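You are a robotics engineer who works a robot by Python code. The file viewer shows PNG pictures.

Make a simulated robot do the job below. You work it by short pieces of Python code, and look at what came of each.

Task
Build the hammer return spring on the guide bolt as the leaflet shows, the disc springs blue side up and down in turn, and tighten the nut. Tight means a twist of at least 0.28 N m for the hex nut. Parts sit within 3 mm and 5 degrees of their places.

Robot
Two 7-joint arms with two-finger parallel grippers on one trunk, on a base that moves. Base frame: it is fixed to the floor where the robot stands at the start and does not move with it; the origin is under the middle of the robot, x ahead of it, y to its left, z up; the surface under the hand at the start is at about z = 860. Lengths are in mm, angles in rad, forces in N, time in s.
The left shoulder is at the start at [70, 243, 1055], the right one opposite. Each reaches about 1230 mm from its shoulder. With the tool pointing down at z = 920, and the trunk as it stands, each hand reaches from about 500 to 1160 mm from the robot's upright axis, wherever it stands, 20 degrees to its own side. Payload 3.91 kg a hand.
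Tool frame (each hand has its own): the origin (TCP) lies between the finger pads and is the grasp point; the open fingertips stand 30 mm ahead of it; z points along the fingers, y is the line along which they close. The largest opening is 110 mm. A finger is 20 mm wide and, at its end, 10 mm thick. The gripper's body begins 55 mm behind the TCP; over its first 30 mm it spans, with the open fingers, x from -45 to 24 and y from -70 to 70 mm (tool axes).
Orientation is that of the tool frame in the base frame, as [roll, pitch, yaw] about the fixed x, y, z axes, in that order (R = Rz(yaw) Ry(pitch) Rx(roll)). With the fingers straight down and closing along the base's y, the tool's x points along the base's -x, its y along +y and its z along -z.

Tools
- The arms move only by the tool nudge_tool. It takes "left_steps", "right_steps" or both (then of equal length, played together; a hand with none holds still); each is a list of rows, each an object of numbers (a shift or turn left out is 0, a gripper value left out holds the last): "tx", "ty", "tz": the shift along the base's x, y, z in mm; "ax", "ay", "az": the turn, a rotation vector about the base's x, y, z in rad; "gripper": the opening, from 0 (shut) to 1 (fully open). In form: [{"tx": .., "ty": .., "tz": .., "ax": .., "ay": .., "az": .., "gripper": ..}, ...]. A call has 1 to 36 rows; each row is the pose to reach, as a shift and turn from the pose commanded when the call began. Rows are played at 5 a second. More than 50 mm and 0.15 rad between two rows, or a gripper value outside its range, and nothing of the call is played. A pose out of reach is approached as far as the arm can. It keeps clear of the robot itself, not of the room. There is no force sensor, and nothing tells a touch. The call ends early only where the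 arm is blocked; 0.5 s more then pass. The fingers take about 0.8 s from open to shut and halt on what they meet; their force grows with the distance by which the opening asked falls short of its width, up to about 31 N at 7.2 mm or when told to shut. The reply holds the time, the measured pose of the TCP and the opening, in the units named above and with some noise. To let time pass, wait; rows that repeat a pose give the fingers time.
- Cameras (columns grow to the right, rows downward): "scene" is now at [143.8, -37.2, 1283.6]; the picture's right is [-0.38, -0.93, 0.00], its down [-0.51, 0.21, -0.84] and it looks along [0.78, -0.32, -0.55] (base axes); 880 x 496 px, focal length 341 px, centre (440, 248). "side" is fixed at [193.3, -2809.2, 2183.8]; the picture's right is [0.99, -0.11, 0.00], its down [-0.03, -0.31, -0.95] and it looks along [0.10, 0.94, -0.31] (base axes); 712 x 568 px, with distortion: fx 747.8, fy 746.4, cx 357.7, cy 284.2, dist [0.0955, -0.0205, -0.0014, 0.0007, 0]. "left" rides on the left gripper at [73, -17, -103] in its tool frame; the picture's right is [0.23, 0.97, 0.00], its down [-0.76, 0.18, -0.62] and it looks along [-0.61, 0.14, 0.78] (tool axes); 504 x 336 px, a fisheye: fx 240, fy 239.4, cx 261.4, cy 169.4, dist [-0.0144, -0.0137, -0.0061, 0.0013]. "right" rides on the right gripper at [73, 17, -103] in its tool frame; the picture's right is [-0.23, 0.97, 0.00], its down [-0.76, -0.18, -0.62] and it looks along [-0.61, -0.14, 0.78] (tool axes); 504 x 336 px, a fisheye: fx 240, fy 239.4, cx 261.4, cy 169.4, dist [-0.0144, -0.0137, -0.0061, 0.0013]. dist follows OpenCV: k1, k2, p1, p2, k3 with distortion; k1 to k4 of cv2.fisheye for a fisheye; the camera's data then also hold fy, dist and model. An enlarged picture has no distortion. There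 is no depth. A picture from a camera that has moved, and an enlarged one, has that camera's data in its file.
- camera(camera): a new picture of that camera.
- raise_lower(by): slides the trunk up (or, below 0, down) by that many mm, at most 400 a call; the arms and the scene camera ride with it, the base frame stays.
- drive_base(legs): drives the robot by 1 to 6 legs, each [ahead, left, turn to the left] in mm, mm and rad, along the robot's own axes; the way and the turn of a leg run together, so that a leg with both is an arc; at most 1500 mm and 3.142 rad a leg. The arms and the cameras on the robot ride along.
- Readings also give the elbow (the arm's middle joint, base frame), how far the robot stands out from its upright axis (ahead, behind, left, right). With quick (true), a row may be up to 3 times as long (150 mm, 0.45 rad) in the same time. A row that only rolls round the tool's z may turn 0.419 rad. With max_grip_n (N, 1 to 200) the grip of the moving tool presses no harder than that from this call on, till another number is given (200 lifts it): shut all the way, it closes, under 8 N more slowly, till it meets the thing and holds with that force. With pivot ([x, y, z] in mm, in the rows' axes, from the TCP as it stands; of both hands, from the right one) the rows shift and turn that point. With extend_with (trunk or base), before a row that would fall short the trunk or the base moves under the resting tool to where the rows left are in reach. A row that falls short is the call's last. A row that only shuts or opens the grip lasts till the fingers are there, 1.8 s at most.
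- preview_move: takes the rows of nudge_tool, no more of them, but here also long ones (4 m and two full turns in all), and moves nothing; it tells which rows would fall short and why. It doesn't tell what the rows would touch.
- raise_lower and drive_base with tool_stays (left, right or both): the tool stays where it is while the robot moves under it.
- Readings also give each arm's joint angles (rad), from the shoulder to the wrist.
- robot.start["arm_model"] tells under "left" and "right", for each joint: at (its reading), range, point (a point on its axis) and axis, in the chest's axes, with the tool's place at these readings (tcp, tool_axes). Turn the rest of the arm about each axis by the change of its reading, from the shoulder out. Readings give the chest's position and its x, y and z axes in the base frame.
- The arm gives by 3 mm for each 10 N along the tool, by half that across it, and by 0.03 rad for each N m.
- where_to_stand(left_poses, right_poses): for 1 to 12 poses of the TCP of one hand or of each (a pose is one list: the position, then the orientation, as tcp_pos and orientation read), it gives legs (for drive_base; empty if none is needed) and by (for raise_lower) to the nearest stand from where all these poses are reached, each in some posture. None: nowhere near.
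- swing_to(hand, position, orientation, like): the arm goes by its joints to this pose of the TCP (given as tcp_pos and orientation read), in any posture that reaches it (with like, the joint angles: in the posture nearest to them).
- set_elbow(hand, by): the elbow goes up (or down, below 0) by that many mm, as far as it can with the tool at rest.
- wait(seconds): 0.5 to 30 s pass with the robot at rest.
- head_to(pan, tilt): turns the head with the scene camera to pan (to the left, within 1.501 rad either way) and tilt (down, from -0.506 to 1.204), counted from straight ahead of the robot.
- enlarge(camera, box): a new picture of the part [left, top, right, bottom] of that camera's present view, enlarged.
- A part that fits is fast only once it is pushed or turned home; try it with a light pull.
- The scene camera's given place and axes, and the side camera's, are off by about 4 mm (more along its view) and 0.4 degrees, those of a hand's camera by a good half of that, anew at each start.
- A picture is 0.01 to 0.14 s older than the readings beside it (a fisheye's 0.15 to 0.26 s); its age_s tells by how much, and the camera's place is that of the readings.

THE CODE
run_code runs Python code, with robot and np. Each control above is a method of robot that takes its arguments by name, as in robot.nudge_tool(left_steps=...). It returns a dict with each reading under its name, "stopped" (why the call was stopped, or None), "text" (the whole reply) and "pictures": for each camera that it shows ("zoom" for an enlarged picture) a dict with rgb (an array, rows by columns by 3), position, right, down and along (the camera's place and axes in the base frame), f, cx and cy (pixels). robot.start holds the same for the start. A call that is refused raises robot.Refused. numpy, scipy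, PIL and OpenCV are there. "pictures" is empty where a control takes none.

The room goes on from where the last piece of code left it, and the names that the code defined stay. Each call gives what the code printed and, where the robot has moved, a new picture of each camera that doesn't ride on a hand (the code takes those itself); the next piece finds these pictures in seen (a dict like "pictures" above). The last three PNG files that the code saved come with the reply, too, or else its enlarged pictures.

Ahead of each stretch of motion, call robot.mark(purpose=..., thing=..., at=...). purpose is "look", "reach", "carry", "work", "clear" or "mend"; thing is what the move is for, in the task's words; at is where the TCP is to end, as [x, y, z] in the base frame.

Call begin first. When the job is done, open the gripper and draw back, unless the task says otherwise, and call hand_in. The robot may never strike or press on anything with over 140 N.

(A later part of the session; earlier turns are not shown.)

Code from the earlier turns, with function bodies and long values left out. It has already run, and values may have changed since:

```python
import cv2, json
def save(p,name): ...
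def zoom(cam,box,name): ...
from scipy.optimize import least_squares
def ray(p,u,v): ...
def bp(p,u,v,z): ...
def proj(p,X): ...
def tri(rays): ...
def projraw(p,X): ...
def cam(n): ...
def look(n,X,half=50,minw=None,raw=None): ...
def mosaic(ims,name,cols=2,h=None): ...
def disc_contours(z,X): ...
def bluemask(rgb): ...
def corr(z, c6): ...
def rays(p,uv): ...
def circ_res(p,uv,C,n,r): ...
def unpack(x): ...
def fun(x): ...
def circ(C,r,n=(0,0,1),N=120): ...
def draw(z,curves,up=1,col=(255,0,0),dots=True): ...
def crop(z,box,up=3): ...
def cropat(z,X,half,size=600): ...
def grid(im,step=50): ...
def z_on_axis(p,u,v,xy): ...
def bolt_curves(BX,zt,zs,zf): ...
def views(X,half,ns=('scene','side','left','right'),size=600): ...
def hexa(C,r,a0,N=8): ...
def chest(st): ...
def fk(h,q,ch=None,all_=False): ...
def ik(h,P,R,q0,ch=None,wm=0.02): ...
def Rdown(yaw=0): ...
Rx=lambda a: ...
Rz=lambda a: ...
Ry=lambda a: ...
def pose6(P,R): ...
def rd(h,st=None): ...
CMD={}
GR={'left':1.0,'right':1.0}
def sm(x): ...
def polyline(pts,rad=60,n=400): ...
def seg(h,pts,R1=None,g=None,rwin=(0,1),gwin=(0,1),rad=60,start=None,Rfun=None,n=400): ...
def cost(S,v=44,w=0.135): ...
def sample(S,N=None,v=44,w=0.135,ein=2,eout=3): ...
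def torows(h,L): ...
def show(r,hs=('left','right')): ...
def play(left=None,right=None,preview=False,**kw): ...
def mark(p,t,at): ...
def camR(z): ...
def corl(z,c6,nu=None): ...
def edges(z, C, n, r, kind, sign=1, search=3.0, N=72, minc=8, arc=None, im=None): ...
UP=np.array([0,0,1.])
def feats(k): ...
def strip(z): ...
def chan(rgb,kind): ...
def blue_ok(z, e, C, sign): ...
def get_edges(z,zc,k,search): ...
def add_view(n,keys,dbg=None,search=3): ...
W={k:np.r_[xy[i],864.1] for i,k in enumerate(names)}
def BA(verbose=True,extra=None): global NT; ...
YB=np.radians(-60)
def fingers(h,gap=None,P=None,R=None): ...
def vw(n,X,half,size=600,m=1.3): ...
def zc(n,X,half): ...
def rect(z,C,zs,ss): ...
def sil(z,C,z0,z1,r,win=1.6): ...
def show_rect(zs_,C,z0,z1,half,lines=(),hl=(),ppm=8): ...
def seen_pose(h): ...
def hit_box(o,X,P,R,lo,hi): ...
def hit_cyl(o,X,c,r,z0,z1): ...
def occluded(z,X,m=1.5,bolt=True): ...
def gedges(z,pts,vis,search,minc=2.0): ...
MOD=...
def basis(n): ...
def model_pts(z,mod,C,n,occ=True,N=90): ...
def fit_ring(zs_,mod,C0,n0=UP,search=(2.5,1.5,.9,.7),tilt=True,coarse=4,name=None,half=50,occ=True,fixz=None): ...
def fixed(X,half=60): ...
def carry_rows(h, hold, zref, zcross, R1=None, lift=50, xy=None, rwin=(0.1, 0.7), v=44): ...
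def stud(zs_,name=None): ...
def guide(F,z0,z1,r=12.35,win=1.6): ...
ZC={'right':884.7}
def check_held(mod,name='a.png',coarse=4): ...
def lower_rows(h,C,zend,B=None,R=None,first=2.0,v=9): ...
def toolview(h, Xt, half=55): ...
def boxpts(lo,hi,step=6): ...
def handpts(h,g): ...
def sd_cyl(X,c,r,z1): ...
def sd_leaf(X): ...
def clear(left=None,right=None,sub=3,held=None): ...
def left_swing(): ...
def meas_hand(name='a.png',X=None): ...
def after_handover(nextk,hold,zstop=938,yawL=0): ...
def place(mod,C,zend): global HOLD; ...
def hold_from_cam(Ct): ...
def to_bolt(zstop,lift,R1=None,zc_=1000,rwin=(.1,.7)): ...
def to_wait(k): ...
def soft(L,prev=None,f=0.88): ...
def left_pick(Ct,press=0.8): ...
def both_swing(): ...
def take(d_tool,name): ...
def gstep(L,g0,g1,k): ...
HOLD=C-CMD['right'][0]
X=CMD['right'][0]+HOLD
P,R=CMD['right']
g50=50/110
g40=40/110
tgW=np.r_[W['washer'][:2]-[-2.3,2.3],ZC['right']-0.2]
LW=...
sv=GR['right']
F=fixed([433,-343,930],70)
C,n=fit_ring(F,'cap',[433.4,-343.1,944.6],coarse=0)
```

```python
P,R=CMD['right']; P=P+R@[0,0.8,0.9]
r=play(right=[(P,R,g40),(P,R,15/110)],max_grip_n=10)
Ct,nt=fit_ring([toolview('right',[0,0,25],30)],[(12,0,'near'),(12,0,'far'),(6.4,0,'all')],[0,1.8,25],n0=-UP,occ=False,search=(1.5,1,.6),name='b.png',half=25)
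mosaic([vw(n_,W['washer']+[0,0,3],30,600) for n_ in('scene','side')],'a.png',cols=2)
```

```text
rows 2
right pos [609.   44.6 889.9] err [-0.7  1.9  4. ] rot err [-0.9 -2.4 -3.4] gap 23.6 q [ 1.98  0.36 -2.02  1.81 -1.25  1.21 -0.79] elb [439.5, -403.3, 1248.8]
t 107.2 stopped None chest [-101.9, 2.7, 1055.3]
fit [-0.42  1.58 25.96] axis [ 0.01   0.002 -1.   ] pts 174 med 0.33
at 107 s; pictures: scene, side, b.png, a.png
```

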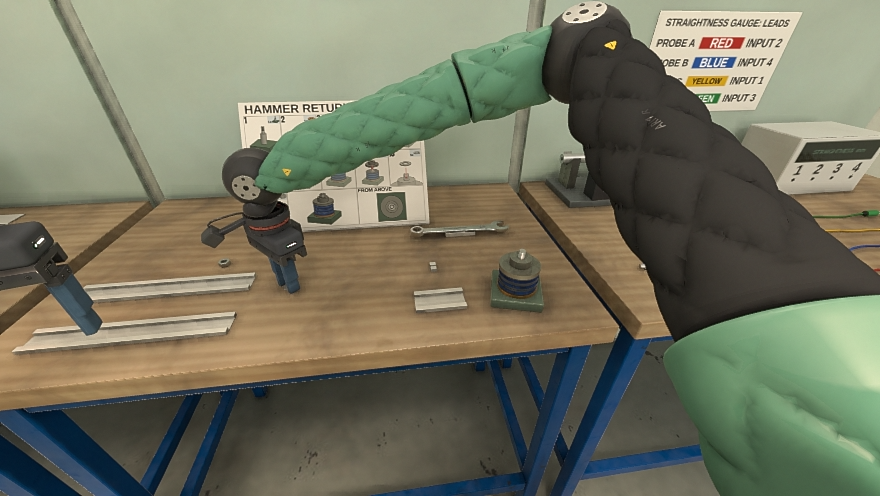

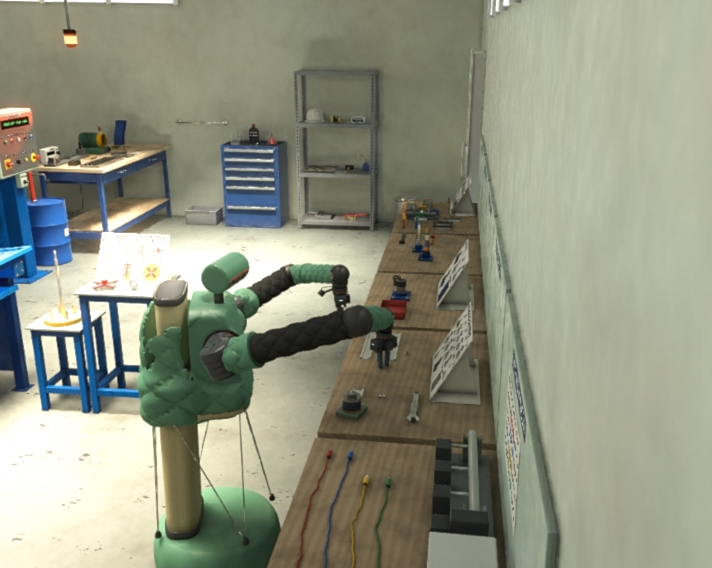

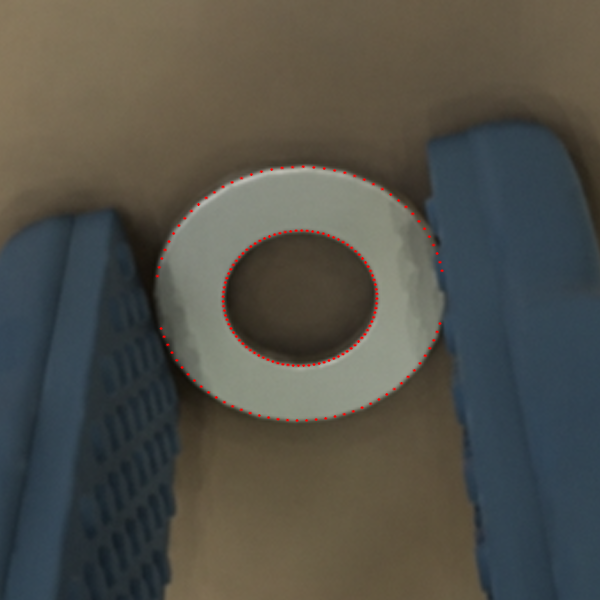

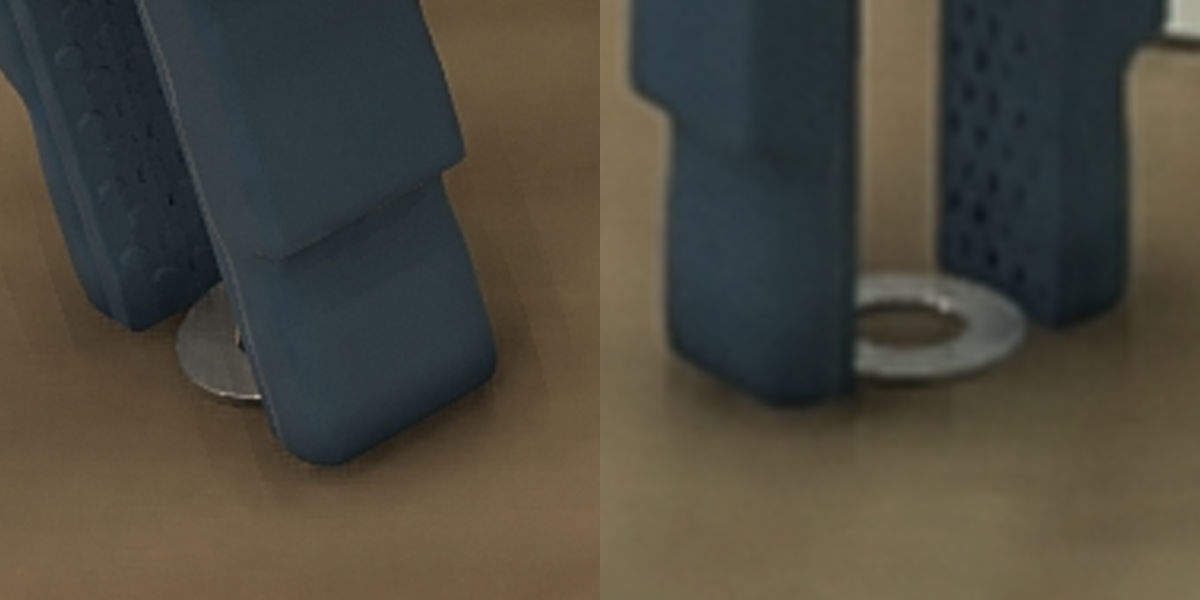

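```python
HOLD=hold_from_cam(Ct)+[0.3,0.3,1.0]; print(HOLD)
L=soft(to_bolt(964,np.array([0,0,55.]),None,zc_=1005)); print(np.array([l[0]+HOLD for l in L[-7:]]).round(1))
mark('carry','washer',np.r_[W['bolt'][:2],946.1]-HOLD)
r=play(right=L)
X=CMD['right'][0]+HOLD; F=fixed(X-[0,0,5],30); MOD['washer']=[(12,0,'all'),(6.4,0,'all')]
C,n=fit_ring(F,'washer',X,name='a.png',half=25,coarse=3.4,search=(1.2,.8,.6)); print('off',(C-W['bolt']),C-CMD['right'][0])
Ct2,nt2=fit_ring([toolview('right',[0,0,25],30)],[(12,0,'near'),(12,0,'far'),(6.4,0,'all')],Ct,n0=-UP,occ=False,search=(1.5,1,.6),name='b.png',half=25)
```

```text
[ -1.6996   0.2985 -25.8614]
[[ 462.4 -278.4 1002.3]
 [ 448.5 -309.2 1005. ]
 [ 437.5 -333.4 1001.1]
 [ 433.2 -342.9  984.3]
 [ 433.  -343.4  970.8]
 [ 433.  -343.4  964.8]
 [ 433.  -343.4  964. ]]
rows 17
right pos [ 434.7 -342.9  993.1] err [0.  0.8 3.2] rot err [-0.3  0.5 -3.4] gap 23.1 q [ 2.32  1.23 -2.1   2.29 -1.28  1.56 -1.1 ] elb [123.7, -741.3, 1184.2]
t 110.8 stopped None chest [-103.9, -1.4, 1051.5]
fit [ 433.28 -342.91  964.85] axis [0.022 0.005 1.   ] pts 205 med 0.46
off [0.2756 0.4858 6.2478] [ -1.424    0.7843 -25.0136]
fit [-0.73  1.53 26.79] axis [ 0.012  0.01  -1.   ] pts 171 med 0.28
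at 111 s; pictures: scene, side, a.png, b.png
```

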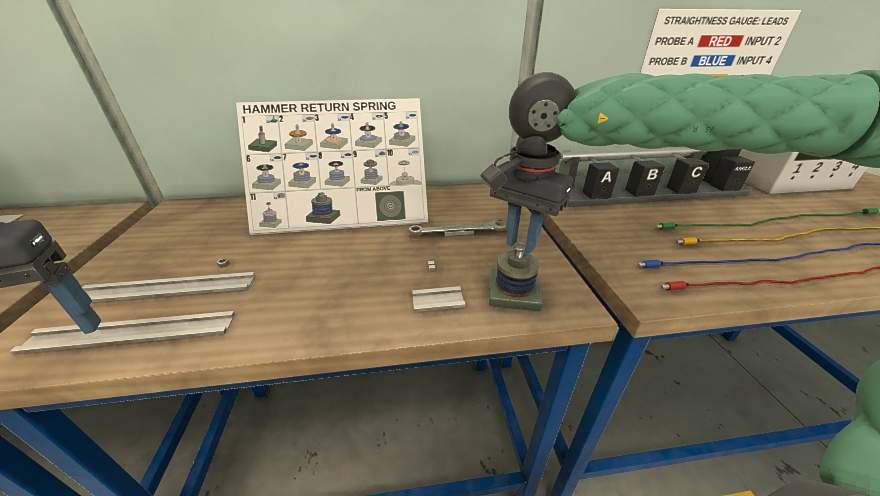

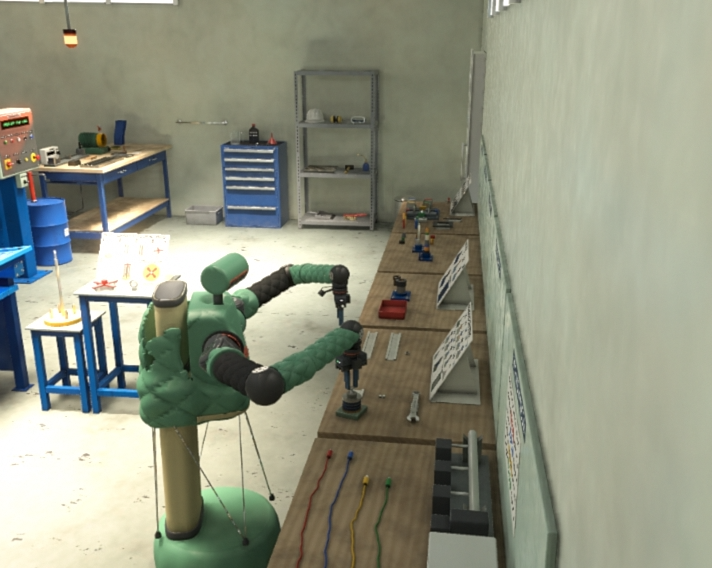

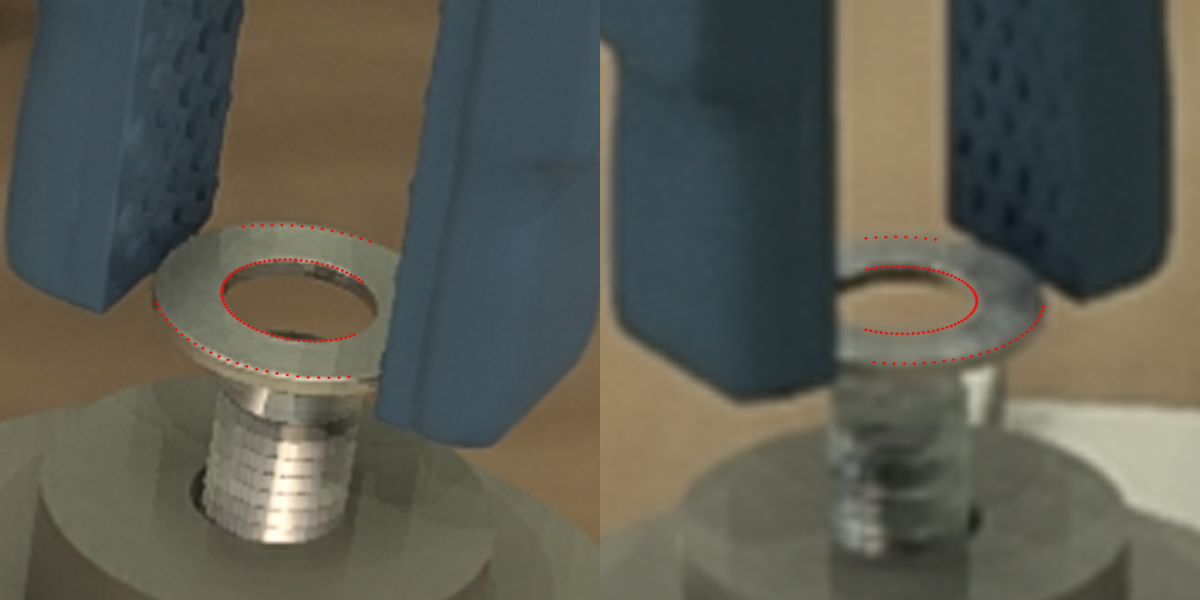

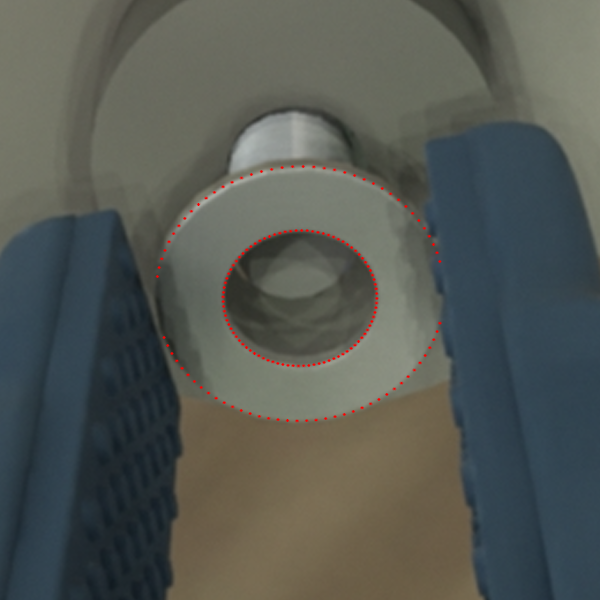

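```python
HOLD=C-CMD['right'][0]
r=play(right=lower_rows('right',C,946.2,first=2.5,v=6))
X=CMD['right'][0]+HOLD; F=fixed(X,30)
C,n=fit_ring(F,'washer',X,name='a.png',half=25,coarse=1.4,search=(1.2,.8,.6)); print('off',(C-W['bolt']),C-CMD['right'][0])
save(vw('right',C,28),'b.png')
```

```text
rows 5
right pos [ 435.  -344.1  973.8] err [0.6 0.1 2.6] rot err [ 0.8 -1.4 -3.4] gap 21.8 q [ 2.29  1.24 -2.11  2.3  -1.31  1.53 -1.09] elb [125.4, -741.1, 1174.0]
t 112.6 stopped None chest [-103.9, -1.3, 1051.6]
fit [ 432.7  -344.1   945.95] axis [0.004 0.017 1.   ] pts 86 med 0.19
off [ -0.3047  -0.7038 -12.6546] [ -1.7474   0.0991 -25.2683]
at 113 s; pictures: scene, side, a.png, b.png
```

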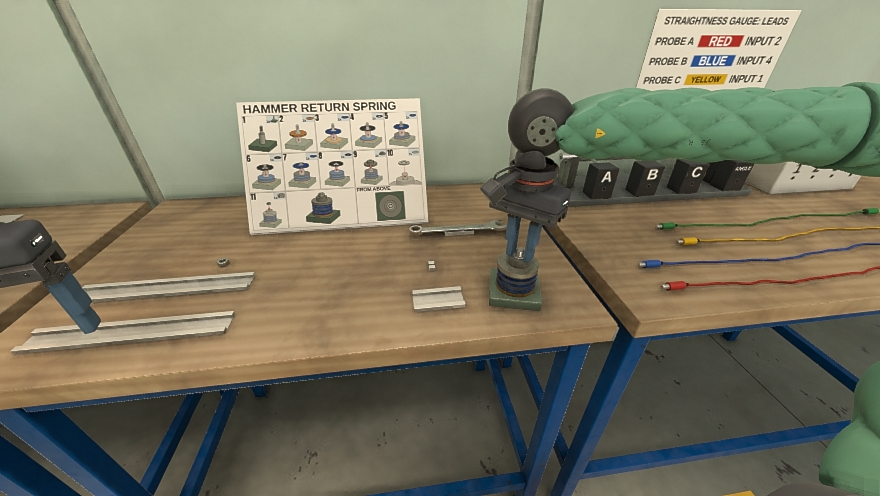

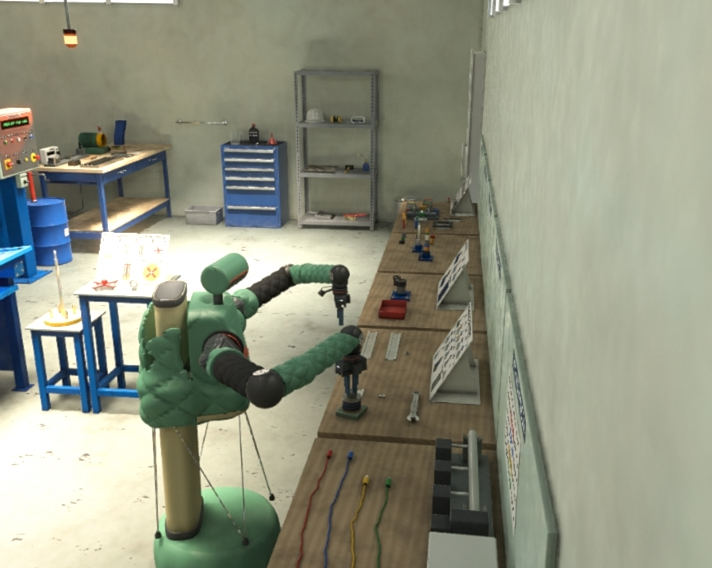

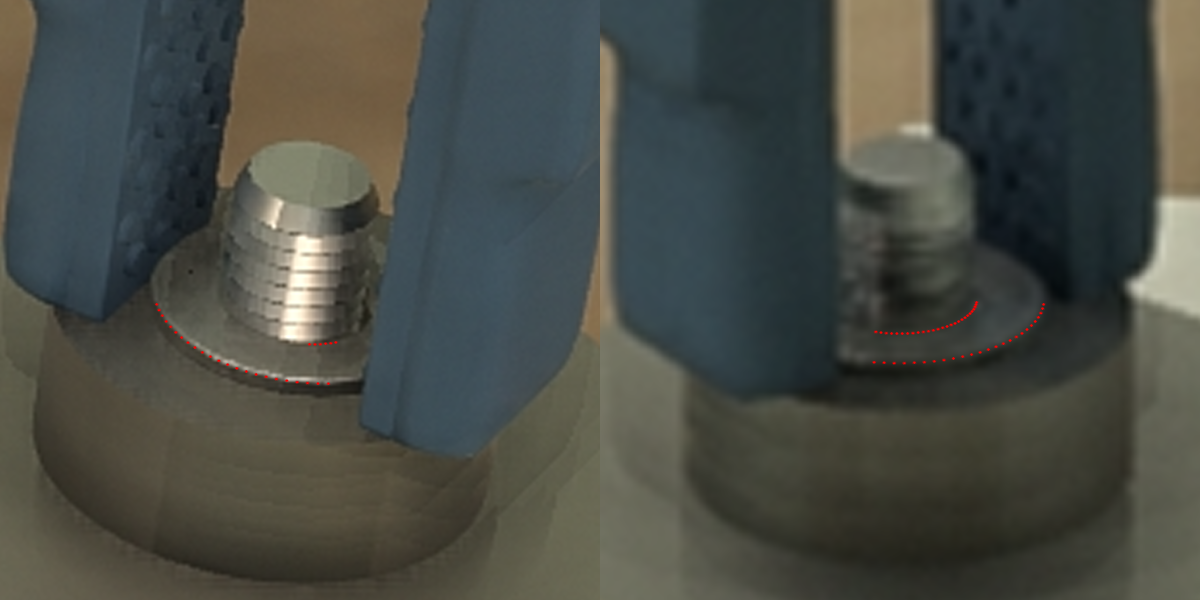

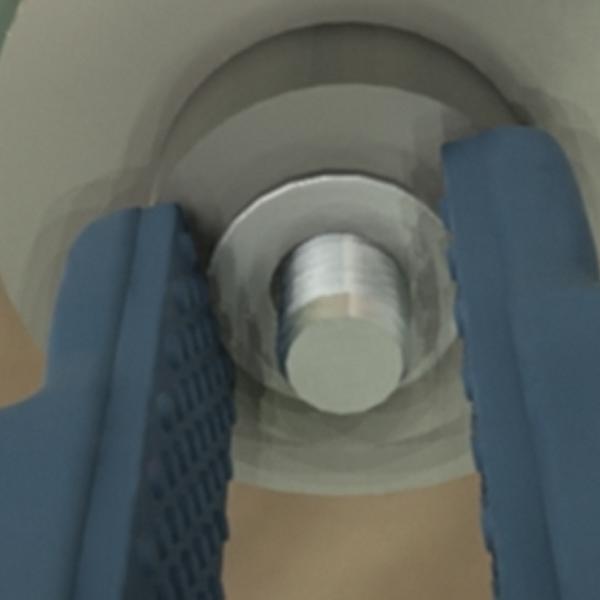

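```python
def hexpts(C,a0,n=UP,r=10.97,N=10,m=0.12):
    a=np.array([np.cos(a0),np.sin(a0),0.]);a-=n*(a@n);a/=np.linalg.norm(a);b=np.cross(n,a)
    v=[np.array(C)+r*(np.cos(k*np.pi/3)*a+np.sin(k*np.pi/3)*b) for k in range(7)]
    return [np.linspace(v[k]+(v[k+1]-v[k])*m,v[k+1]-(v[k+1]-v[k])*m,N) for k in range(6)],v
def line_edges(z,p,search):
    # pad so that the roll-based tangent is right at both ends
    pp=np.concatenate([[2*p[0]-p[1]],p,[2*p[-1]-p[-2]]]); vis=np.r_[False,np.ones(len(p),bool),False]
    return pp,vis
def fit_nut(zs_,C0,a0,n=UP,search=(1.2,.8,.5),occ=True,name=None,half=22,hole=6.1,H=10.,fixz=None,bolt=False,bottom=True):
    x=np.r_[C0,a0].astype(float)
    def segs(z,x):
        C=x[:3];out=[];S,v=hexpts(C,x[3],n)
        for k in range(6):
            out.append(('t',k,S[k])); mid=(v[k]+v[k+1])/2
            if bottom and (mid-C)@(z['position']-C)/9.5/np.linalg.norm(z['position']-C)>0.15: out.append(('b',k,S[k]-n*H))
        return out
    for s_ in search:
        E=[]
        for z in zs_:
            for t,k,p in segs(z,x):
                pp,vis=line_edges(z,p,s_)
                if occ: vis&=~occluded(z,pp,m=1.0,bolt=bolt)
                e=gedges(z,pp,vis,s_)
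                if len(e): E.append((z,t,k,e))
            if hole:
                p=circ(x[:3],hole,n,41)[:-1]; vis=~occluded(z,p,m=1.0,bolt=bolt) if occ else np.ones(40,bool); e=gedges(z,p,vis,s_)
                if len(e): E.append((z,'h',0,e))
        def fun(x):
            S,v=hexpts(x[:3],x[3],n);o=[]
            for z,t,k,e in E:
                sg=0.25 if z['cam']=='side' else 0.15
                if t=='h': o.append(circ_res(z,e,x[:3],n,hole)/sg);continue
                A=v[k]-(n*H if t=='b' else 0);d=v[k+1]-v[k];o_,dd=rays(z,e);m=np.cross(dd,d);m/=np.linalg.norm(m,axis=1)[:,None];o.append(m@(A-o_)/sg)
            o.append([0 if fixz is None else (x[2]-fixz)/.01]);return np.concatenate(o)
        s=least_squares(fun,x,loss='cauchy',x_scale=[1,1,1,.1]);x=s.x
    print('nut',x[:3].round(2),'corner az',round(np.degrees(x[3])%60,1),'pts',len(s.fun),'med',np.median(np.abs(s.fun)).round(2))
    if name:
        ims=[]
        for z in zs_:
            q=cropat({k:v for k,v in z.items() if k!='_f'},x[:3]-n*4,half,600); cs=[p for _,_,p in segs(z,x)]+([circ(x[:3],hole,n,40)] if hole else [])
            if occ: cs=[p[~occluded(z,p,m=1.0,bolt=bolt)] for p in cs]; cs=[p for p in cs if len(p)]
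            ims.append(draw(q,cs))
        mosaic(ims,name,cols=len(ims))
    return x[:3],x[3]
Cn,an=fit_nut(fixed([729.5,166.5,870],25),[729.5,166.5,870.6],np.radians(31),name='a.png',search=(2,1.2,.8,.5))
zt=toolview('right',[0,0,25],30); q=cropat(zt,[0,1.6,26],25,800); save({'rgb':grid(q)},'b.png')
```

```text
nut [729.56 166.92 870.2 ] corner az 31.2 pts 260 med 0.54
at 113 s; pictures: a.png, b.png
```

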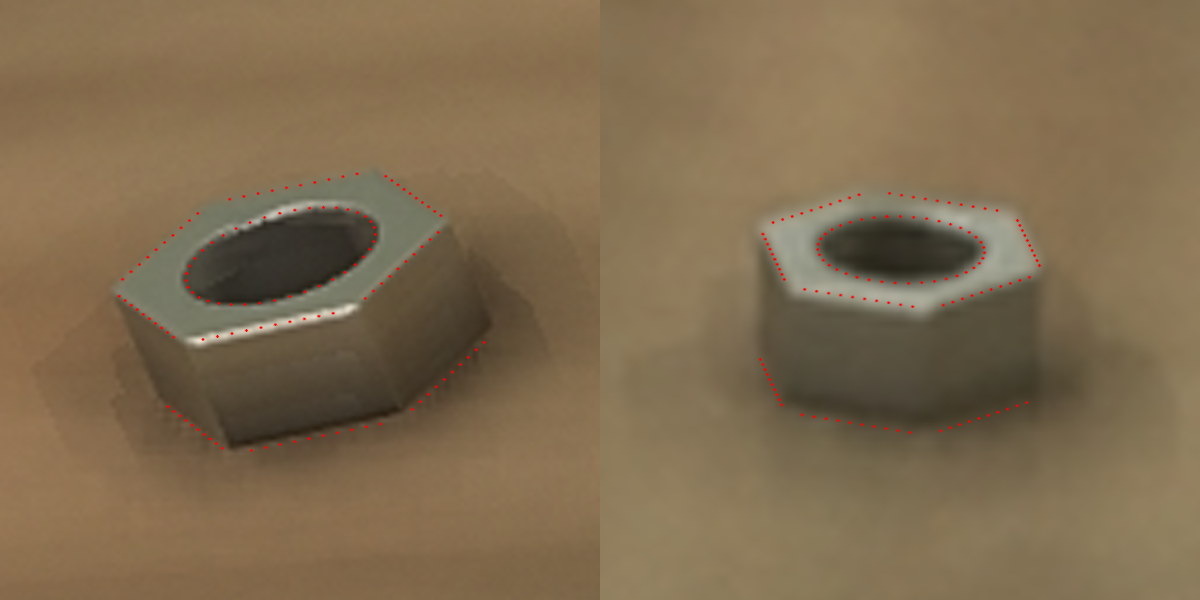

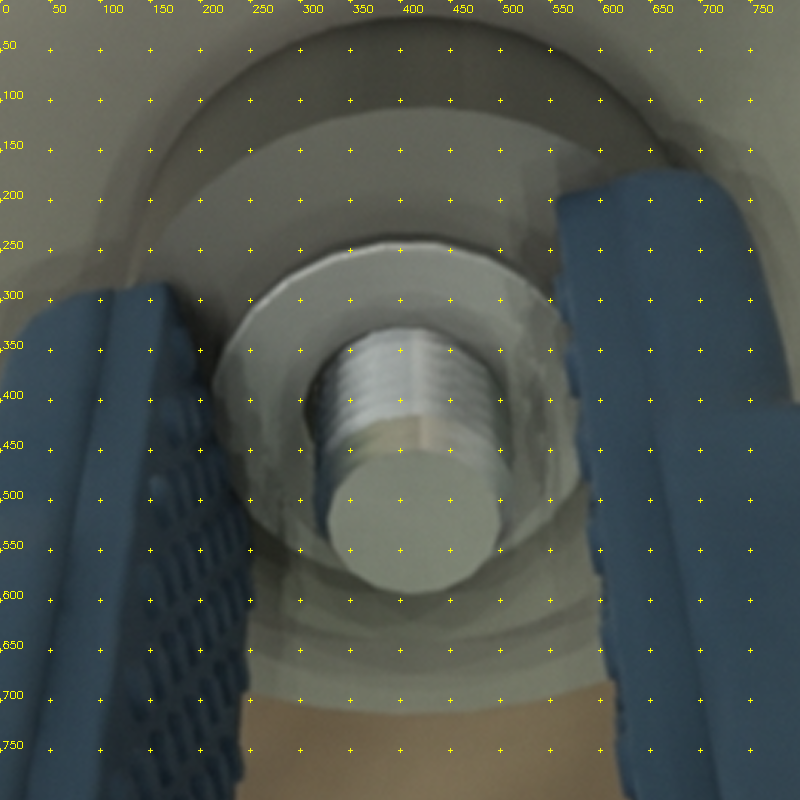

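```python
for u,v in((165,283),(557,198),(250,550)): print(bp(q,u,v,26.3).round(2))
W['nut']=Cn; NH=9.6
P,R=CMD['right']; g34=34/110
RN=Rdown(an+np.radians(30-90)); print(np.degrees(an+np.radians(30-90)))
tgN=np.r_[Cn[:2]-[-1.8,2.6],ZC['right']+0.7+2.0]
LN=soft(sample(seg('right',[P+[0,0,45],tgN+[0,0,85],tgN],RN,rwin=(.15,.8),rad=[22,60],start=(P,R,g34)),ein=1,eout=5))
LN=soft(LN,f=0.7)
sv=GR['right'];GR['right']=g34;clear(None,LN);_=play(right=LN,preview=True);GR['right']=sv
print(np.array([l[0] for l in LN[:3]+LN[-4:]]).round(1))
```

```text
[ 10.96 -10.49  26.3 ]
[11.   13.61 26.3 ]
[ -8.89 -10.51  26.3 ]
-28.780175979508464
rbolt [ 10  15  29  58  97 133 162 197 236 277 320 362 404 446 482 502 506 505 505 505 505]
rstack [ 29  50  62  65  88 122 160 195 229 266 305 345 385 426 461 480 484 483 483 483 483]
rtable [ 91 112 123 120 117 114 111 108 105 102  99  96  93  89  71  45  24   9   3   2   2]
preview 21 every row is in reach
[[ 434.4 -344.2  992.8]
 [ 448.9 -319.5 1014.2]
 [ 470.6 -282.3 1011.2]
 [ 731.4  164.3  896.9]
 [ 731.4  164.3  890.6]
 [ 731.4  164.3  890. ]
 [ 731.4  164.3  889.7]]
at 113 s; pictures: scene, side
```

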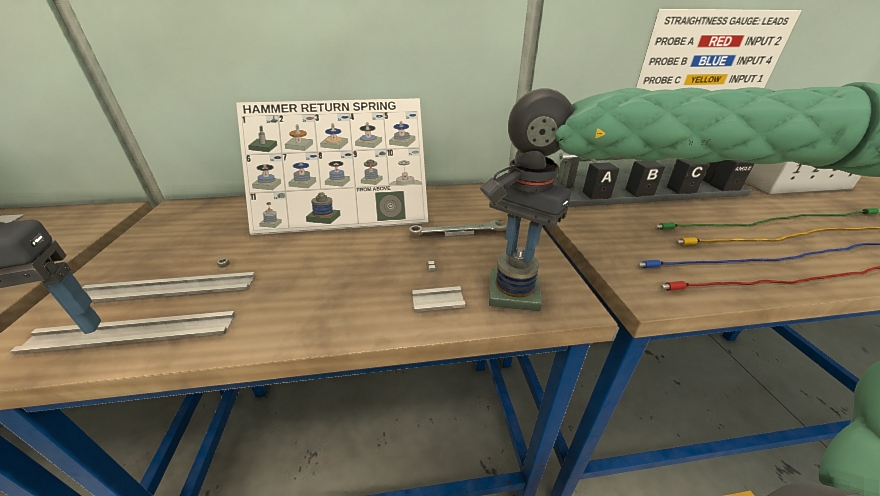

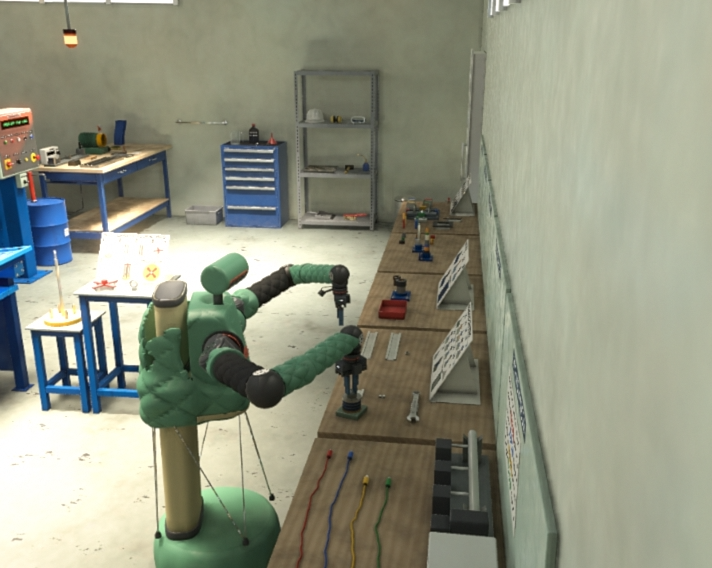

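```python
AX0=np.array([1.0,1.57])
P,R=CMD['right']; mark('clear','washer',P)
r=play(right=[(P,R,g34)],max_grip_n=200)
mark('reach','hex nut',tgN)
r=play(right=LN)
def nut_in_hand(C0,a0=0.,name='b.png',bottom=True,search=(2.5,1.5,.8,.5),hole=6.1):
    zt=toolview('right',C0,25)
    return fit_nut([zt],np.array(C0,float),a0,n=-UP,occ=False,name=name,search=search,H=NH,hole=hole,bottom=bottom)
Ct,at=nut_in_hand([1,1.6,18.7])
F=fixed([433,-343,946],30); C,n=fit_ring(F,'washer',[432.7,-344,946],name='a.png',half=25,coarse=0,search=(1.2,.8,.6)); b=stud(F)
```

```text
rows 1
right pos [ 434.1 -342.6  973.8] err [-0.3  1.6  2.6] rot err [ 0.1  1.9 -3.4] gap 33.8 q [ 2.29  1.24 -2.11  2.3  -1.31  1.54 -1.09] elb [125.4, -741.1, 1174.0]
t 113.2 stopped None chest [-103.9, -1.3, 1051.5]
rows 21
right pos [731.9 165.2 893.4] err [0.5 0.9 3.7] rot err [-0.4 -2.   1.7] gap 33.8 q [ 1.86  0.11 -1.94  1.34 -1.21  1.32 -1.51] elb [482.0, -265.3, 1198.6]
t 118.4 stopped None chest [-101.7, 4.5, 1055.0]
nut [ 0.57  2.67 18.49] corner az 59.5 pts 119 med 0.28
fit [ 432.92 -343.79  946.12] axis [-0.  0.  1.] pts 216 med 0.4
fit [ 433.14 -343.46  958.42] axis [0. 0. 1.] pts 182 med 0.68
at 118 s; pictures: scene, side, b.png, a.png
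```

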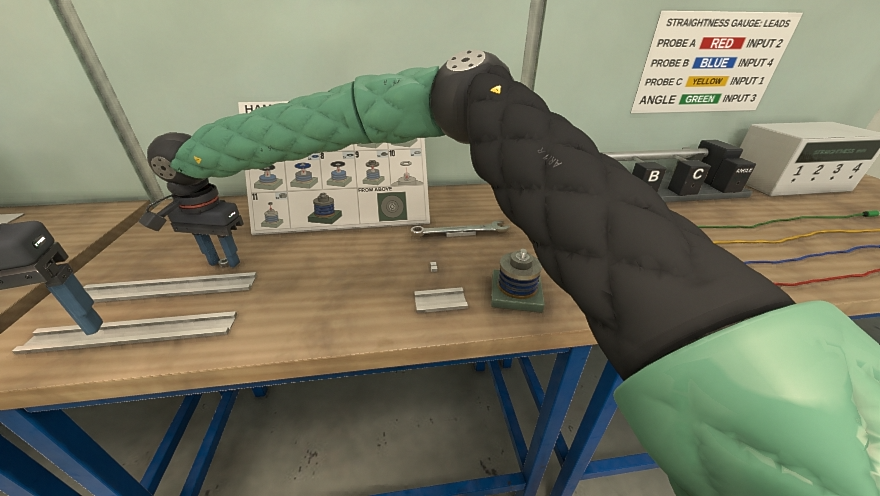

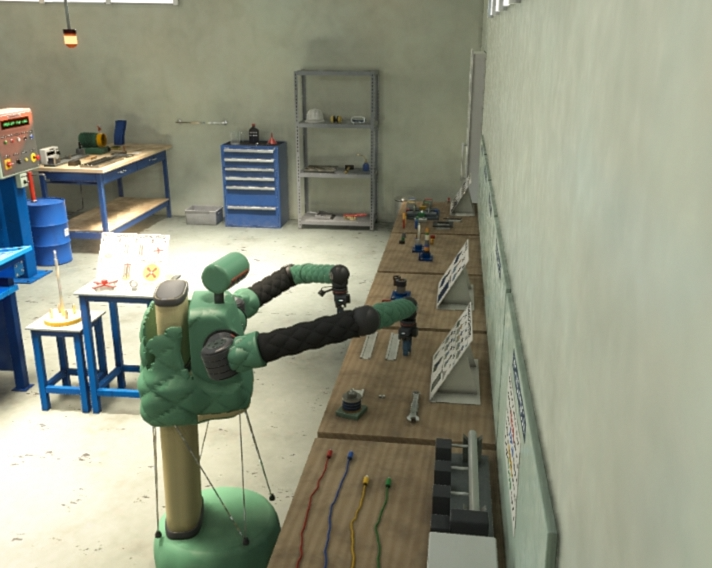

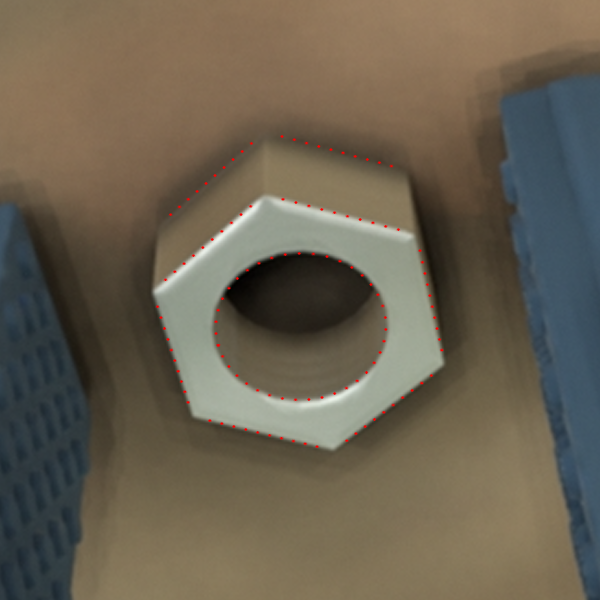

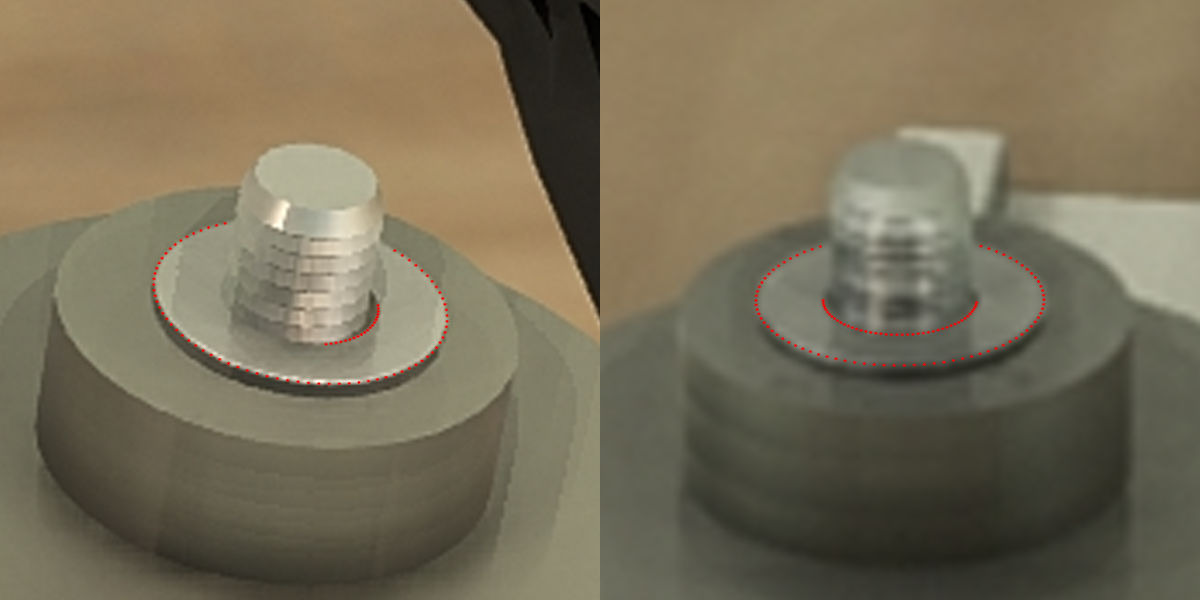

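```python
P,R=CMD['right']; P=P+R@np.r_[Ct[:2]-AX0,0]
gN=9/110
r=play(right=[(P,R,g34),(P,R,gN)])
assert 15<r['right_finger_gap']<20
Ct,at=nut_in_hand([1,1.6,18.5])
HOLD=hold_from_cam(Ct)+[0.5,0.6,1.0]; print(HOLD)
L=soft(soft(to_bolt(973,np.array([0,0,55.]),Rdown(YB),zc_=1012,rwin=(.15,.75))),f=.7); print(np.array([l[0]+HOLD for l in L[-8:]]).round(1))
clear(None,L)
```

```text
rows 2
right pos [732.7 166.8 892.3] err [0.4 1.7 2.6] rot err [-2.4 -1.   1.7] gap 18.2 q [ 1.86  0.1  -1.94  1.33 -1.21  1.32 -1.51] elb [481.0, -265.4, 1195.8]
t 119.1 stopped None chest [-101.6, 4.7, 1054.9]
nut [ 0.65  1.9  18.61] corner az 59.3 pts 117 med 0.59
[ -1.7533   1.6904 -18.5111]
[[ 469.7 -280.5 1010.1]
 [ 452.7 -309.6 1012. ]
 [ 439.3 -332.6 1008.9]
 [ 433.5 -342.6  993.2]
 [ 433.  -343.4  979.8]
 [ 433.  -343.4  973.8]
 [ 433.  -343.4  973.2]
 [ 433.  -343.4  973. ]]
rbolt [506 504 475 437 399 360 320 281 243 208 176 150 132  97  65  47  42  26  13   7   6   6]
rstack [484 482 454 416 379 341 303 267 234 204 180 153 121  95  82  80  78  62  49  43  42  42]
rtable [  6  24  49  65  72  79  85  92  98 105 112 118 125 131 137 142 140 124 111 105 104 104]
at 119 s; pictures: scene, side, b.png
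```

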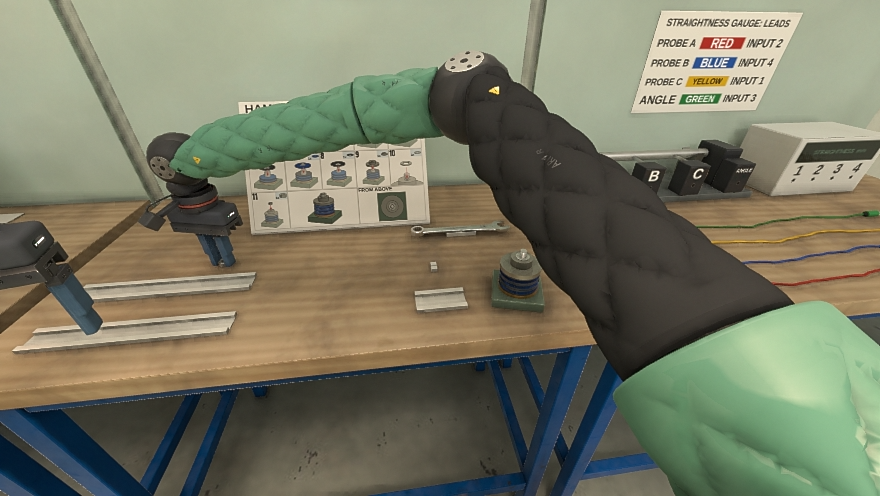

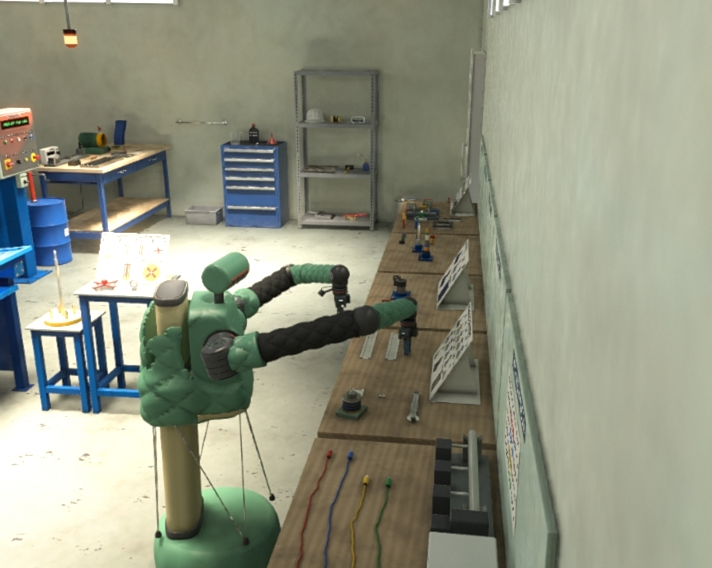

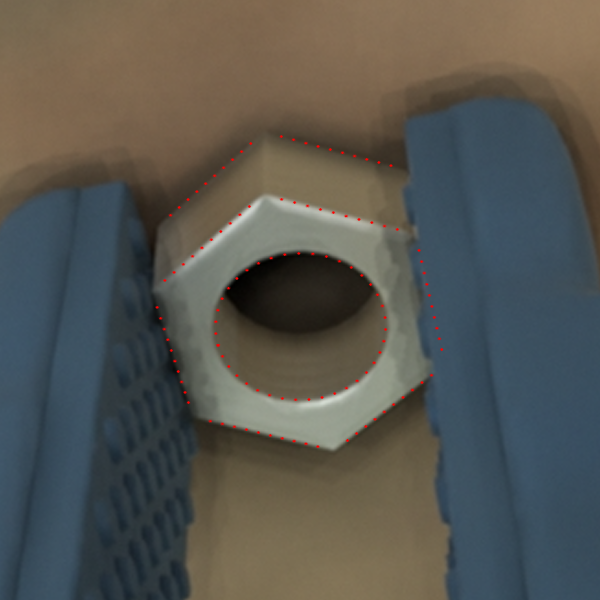

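```python
mark('carry','hex nut',np.r_[W['bolt'][:2],966]-HOLD)
r=play(right=L)
X=CMD['right'][0]+HOLD; F=fixed(X-[0,0,10],30)
Cn,an=fit_nut(F,X,np.radians(120),name='a.png',H=NH,search=(2,1.2,.8,.5)); print('off',Cn-W['bolt'],Cn-CMD['right'][0])
Ct,at=nut_in_hand([.7,1.6,18.5])
C,n=fit_ring(F,[(19,0,'near')],[433.44,-343.09,944.55],coarse=0,tilt=False,search=(1,.6))
```

```text
rows 22
right pos [ 434.8 -344.5  992.1] err [0.  0.6 0.6] rot err [ 1.2  6.  -0.4] gap 18.3 q [ 2.32  1.24 -2.1   2.29 -1.28  1.56 -1.1 ] elb [124.6, -743.7, 1182.8]
t 124.2 stopped None chest [-104.7, -0.8, 1055.3]
nut [ 433.72 -342.22  972.4 ] corner az 0.8 pts 112 med 1.3
off [ 0.7201  1.1828 13.8043] [ -1.0332   2.8733 -19.1068]
nut [ 0.79  1.95 18.38] corner az 59.3 pts 113 med 0.53
fit [ 433.34 -342.98  944.59] axis [0. 0. 1.] pts 86 med 0.25
at 124 s; pictures: scene, side, a.png, b.png
```

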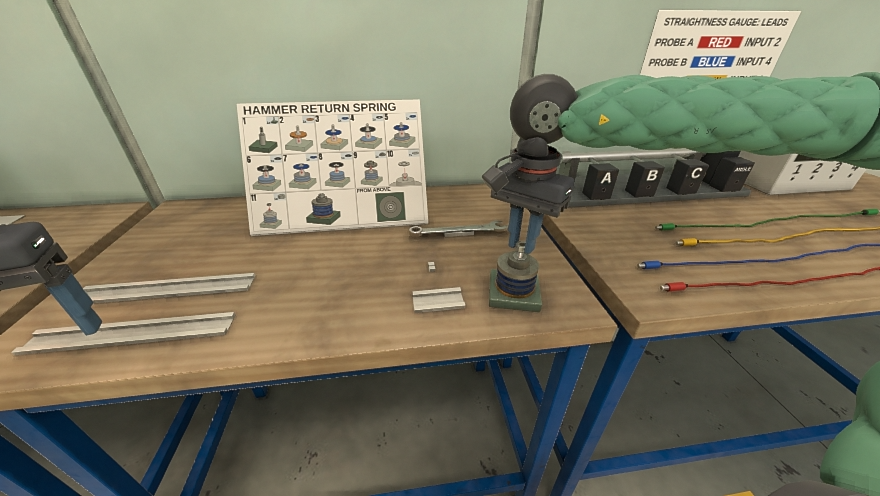

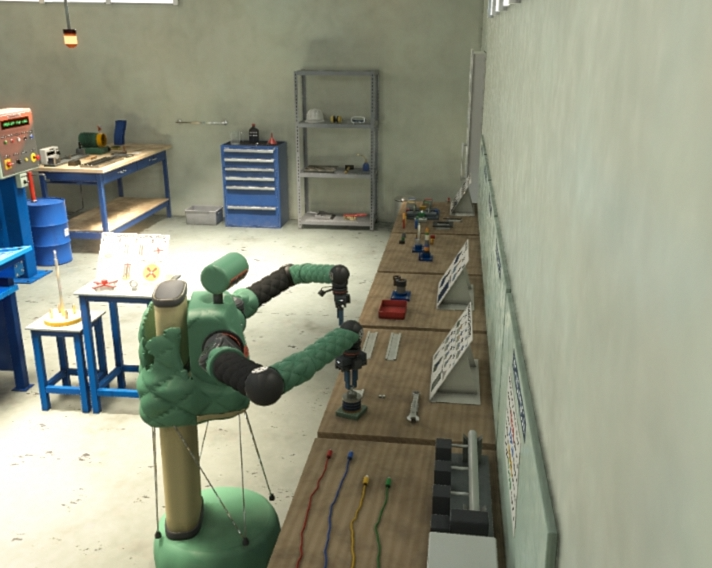

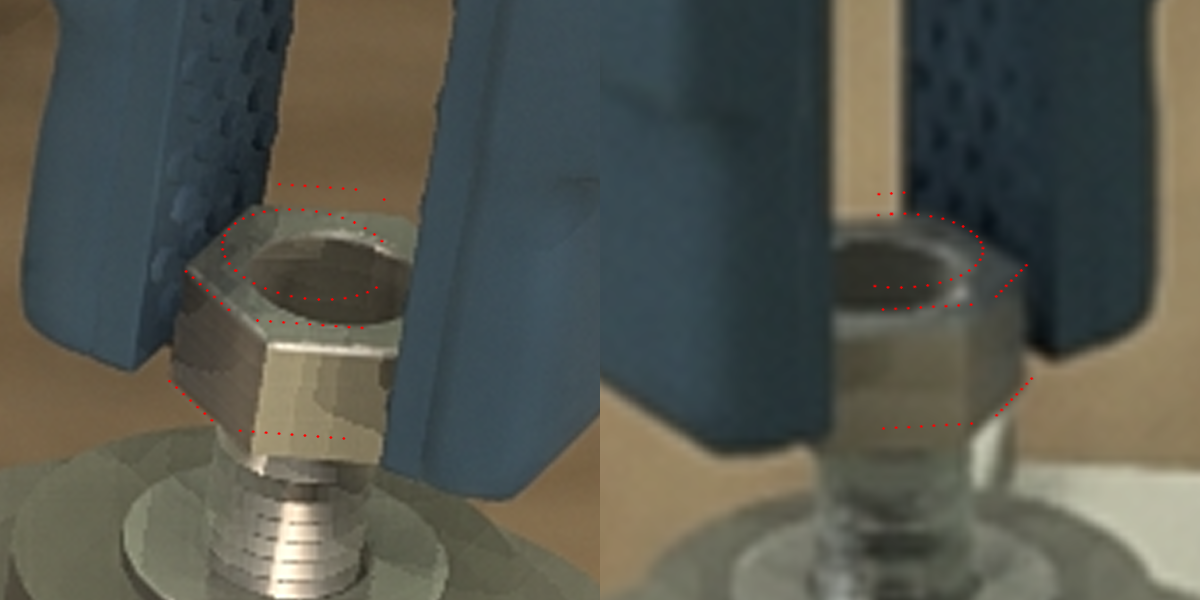

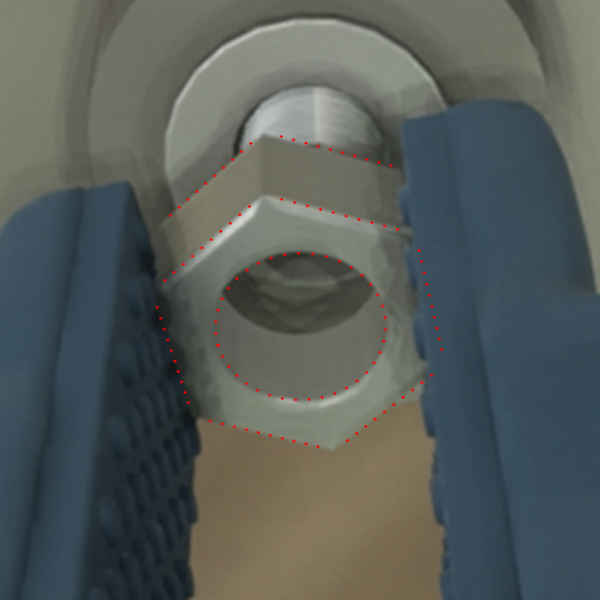

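```python
def nut_coarse(zs_,C,a0,rng=3.5,occ=True,da=(0,),n=UP,hole=6.1):
    rr=np.arange(-rng,rng+.01,0.5); G=np.stack(np.meshgrid(rr,rr,rr),-1).reshape(-1,3); best=(-1,)
    gs=[]
    for z in zs_:
        f=cv2.GaussianBlur(z['rgb'].astype(np.float32),(0,0),0.8); gs.append((cv2.Sobel(f,cv2.CV_32F,1,0)/8,cv2.Sobel(f,cv2.CV_32F,0,1)/8))
    for d in da:
        sc=np.zeros(len(G)); S,v=hexpts(C,a0+d,n)
        for z,(gx,gy) in zip(zs_,gs):
            cs=list(S)+([circ(C,hole,n,30)] if hole else [])
            for k in range(6):
                if ((v[k]+v[k+1])/2-C)@(z['position']-C)/9.5/np.linalg.norm(z['position']-C)>0.15: cs.append(S[k]-n*NH)
            Pp=[];T=[]
            for p in cs:
                t=np.gradient(proj(z,p),axis=0);t/=np.linalg.norm(t,axis=1)[:,None]; m=~occluded(z,p,m=1.5,bolt=False) if occ else np.ones(len(p),bool); Pp.append(p[m]);T.append(t[m])
            Pp=np.concatenate(Pp);T=np.concatenate(T)
            if not len(Pp): continue
            uv=(proj(z,(G[:,None]+Pp[None]).reshape(-1,3))-.5).reshape(len(G),-1,2).astype(np.float32)
            a=cv2.remap(gx,uv[...,0],uv[...,1],cv2.INTER_LINEAR);b=cv2.remap(gy,uv[...,0],uv[...,1],cv2.INTER_LINEAR)
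            sc+=np.sqrt(np.linalg.norm(a*T[None,:,1:2]-b*T[None,:,0:1],axis=2)).sum(1)
        if sc.max()>best[0]: best=(sc.max(),C+G[np.argmax(sc)],a0+d)
    return best[1],best[2]
C0,a0=nut_coarse(F,X,np.radians(120)); print(C0)
Cn,an=fit_nut(F,C0,a0,name='a.png',H=NH,search=(.7,.5,.5)); print('off',Cn-W['bolt'],Cn-CMD['right'][0])
zt=toolview('right',[0,0,35],30)
Cc,_=fit_ring([zt],[(19,0,'near')],[0,2,45],n0=-UP,tilt=False,occ=False,search=(1,.6),name='b.png',half=30)
Cw,_=fit_ring([zt],[(12,0,'near')],Cc-[0,0,1.5],n0=-UP,tilt=False,occ=False,search=(1,.6),coarse=1.4)
print('cap centre from nut, in base axes',CMD['right'][1]@(Cc-Ct),'by fixed cameras',np.array([433.4,-343.05,944.57])-Cn)
```

```text
[ 431.  -343.9  971. ]
nut [ 431.44 -343.57  971.06] corner az 0.2 pts 124 med 0.93
off [-1.5567 -0.1685 12.4644] [ -3.31     1.522  -20.4468]
fit [ 1.18  3.78 46.52] axis [-0.  0. -1.] pts 43 med 0.09
fit [ 0.02  2.79 46.53] axis [-0.  0. -1.] pts 43 med 0.14
cap centre from nut, in base axes [  1.3913   1.2536 -28.1452] by fixed cameras [  1.9567   0.5185 -26.4944]
at 124 s; pictures: a.png, b.png
```

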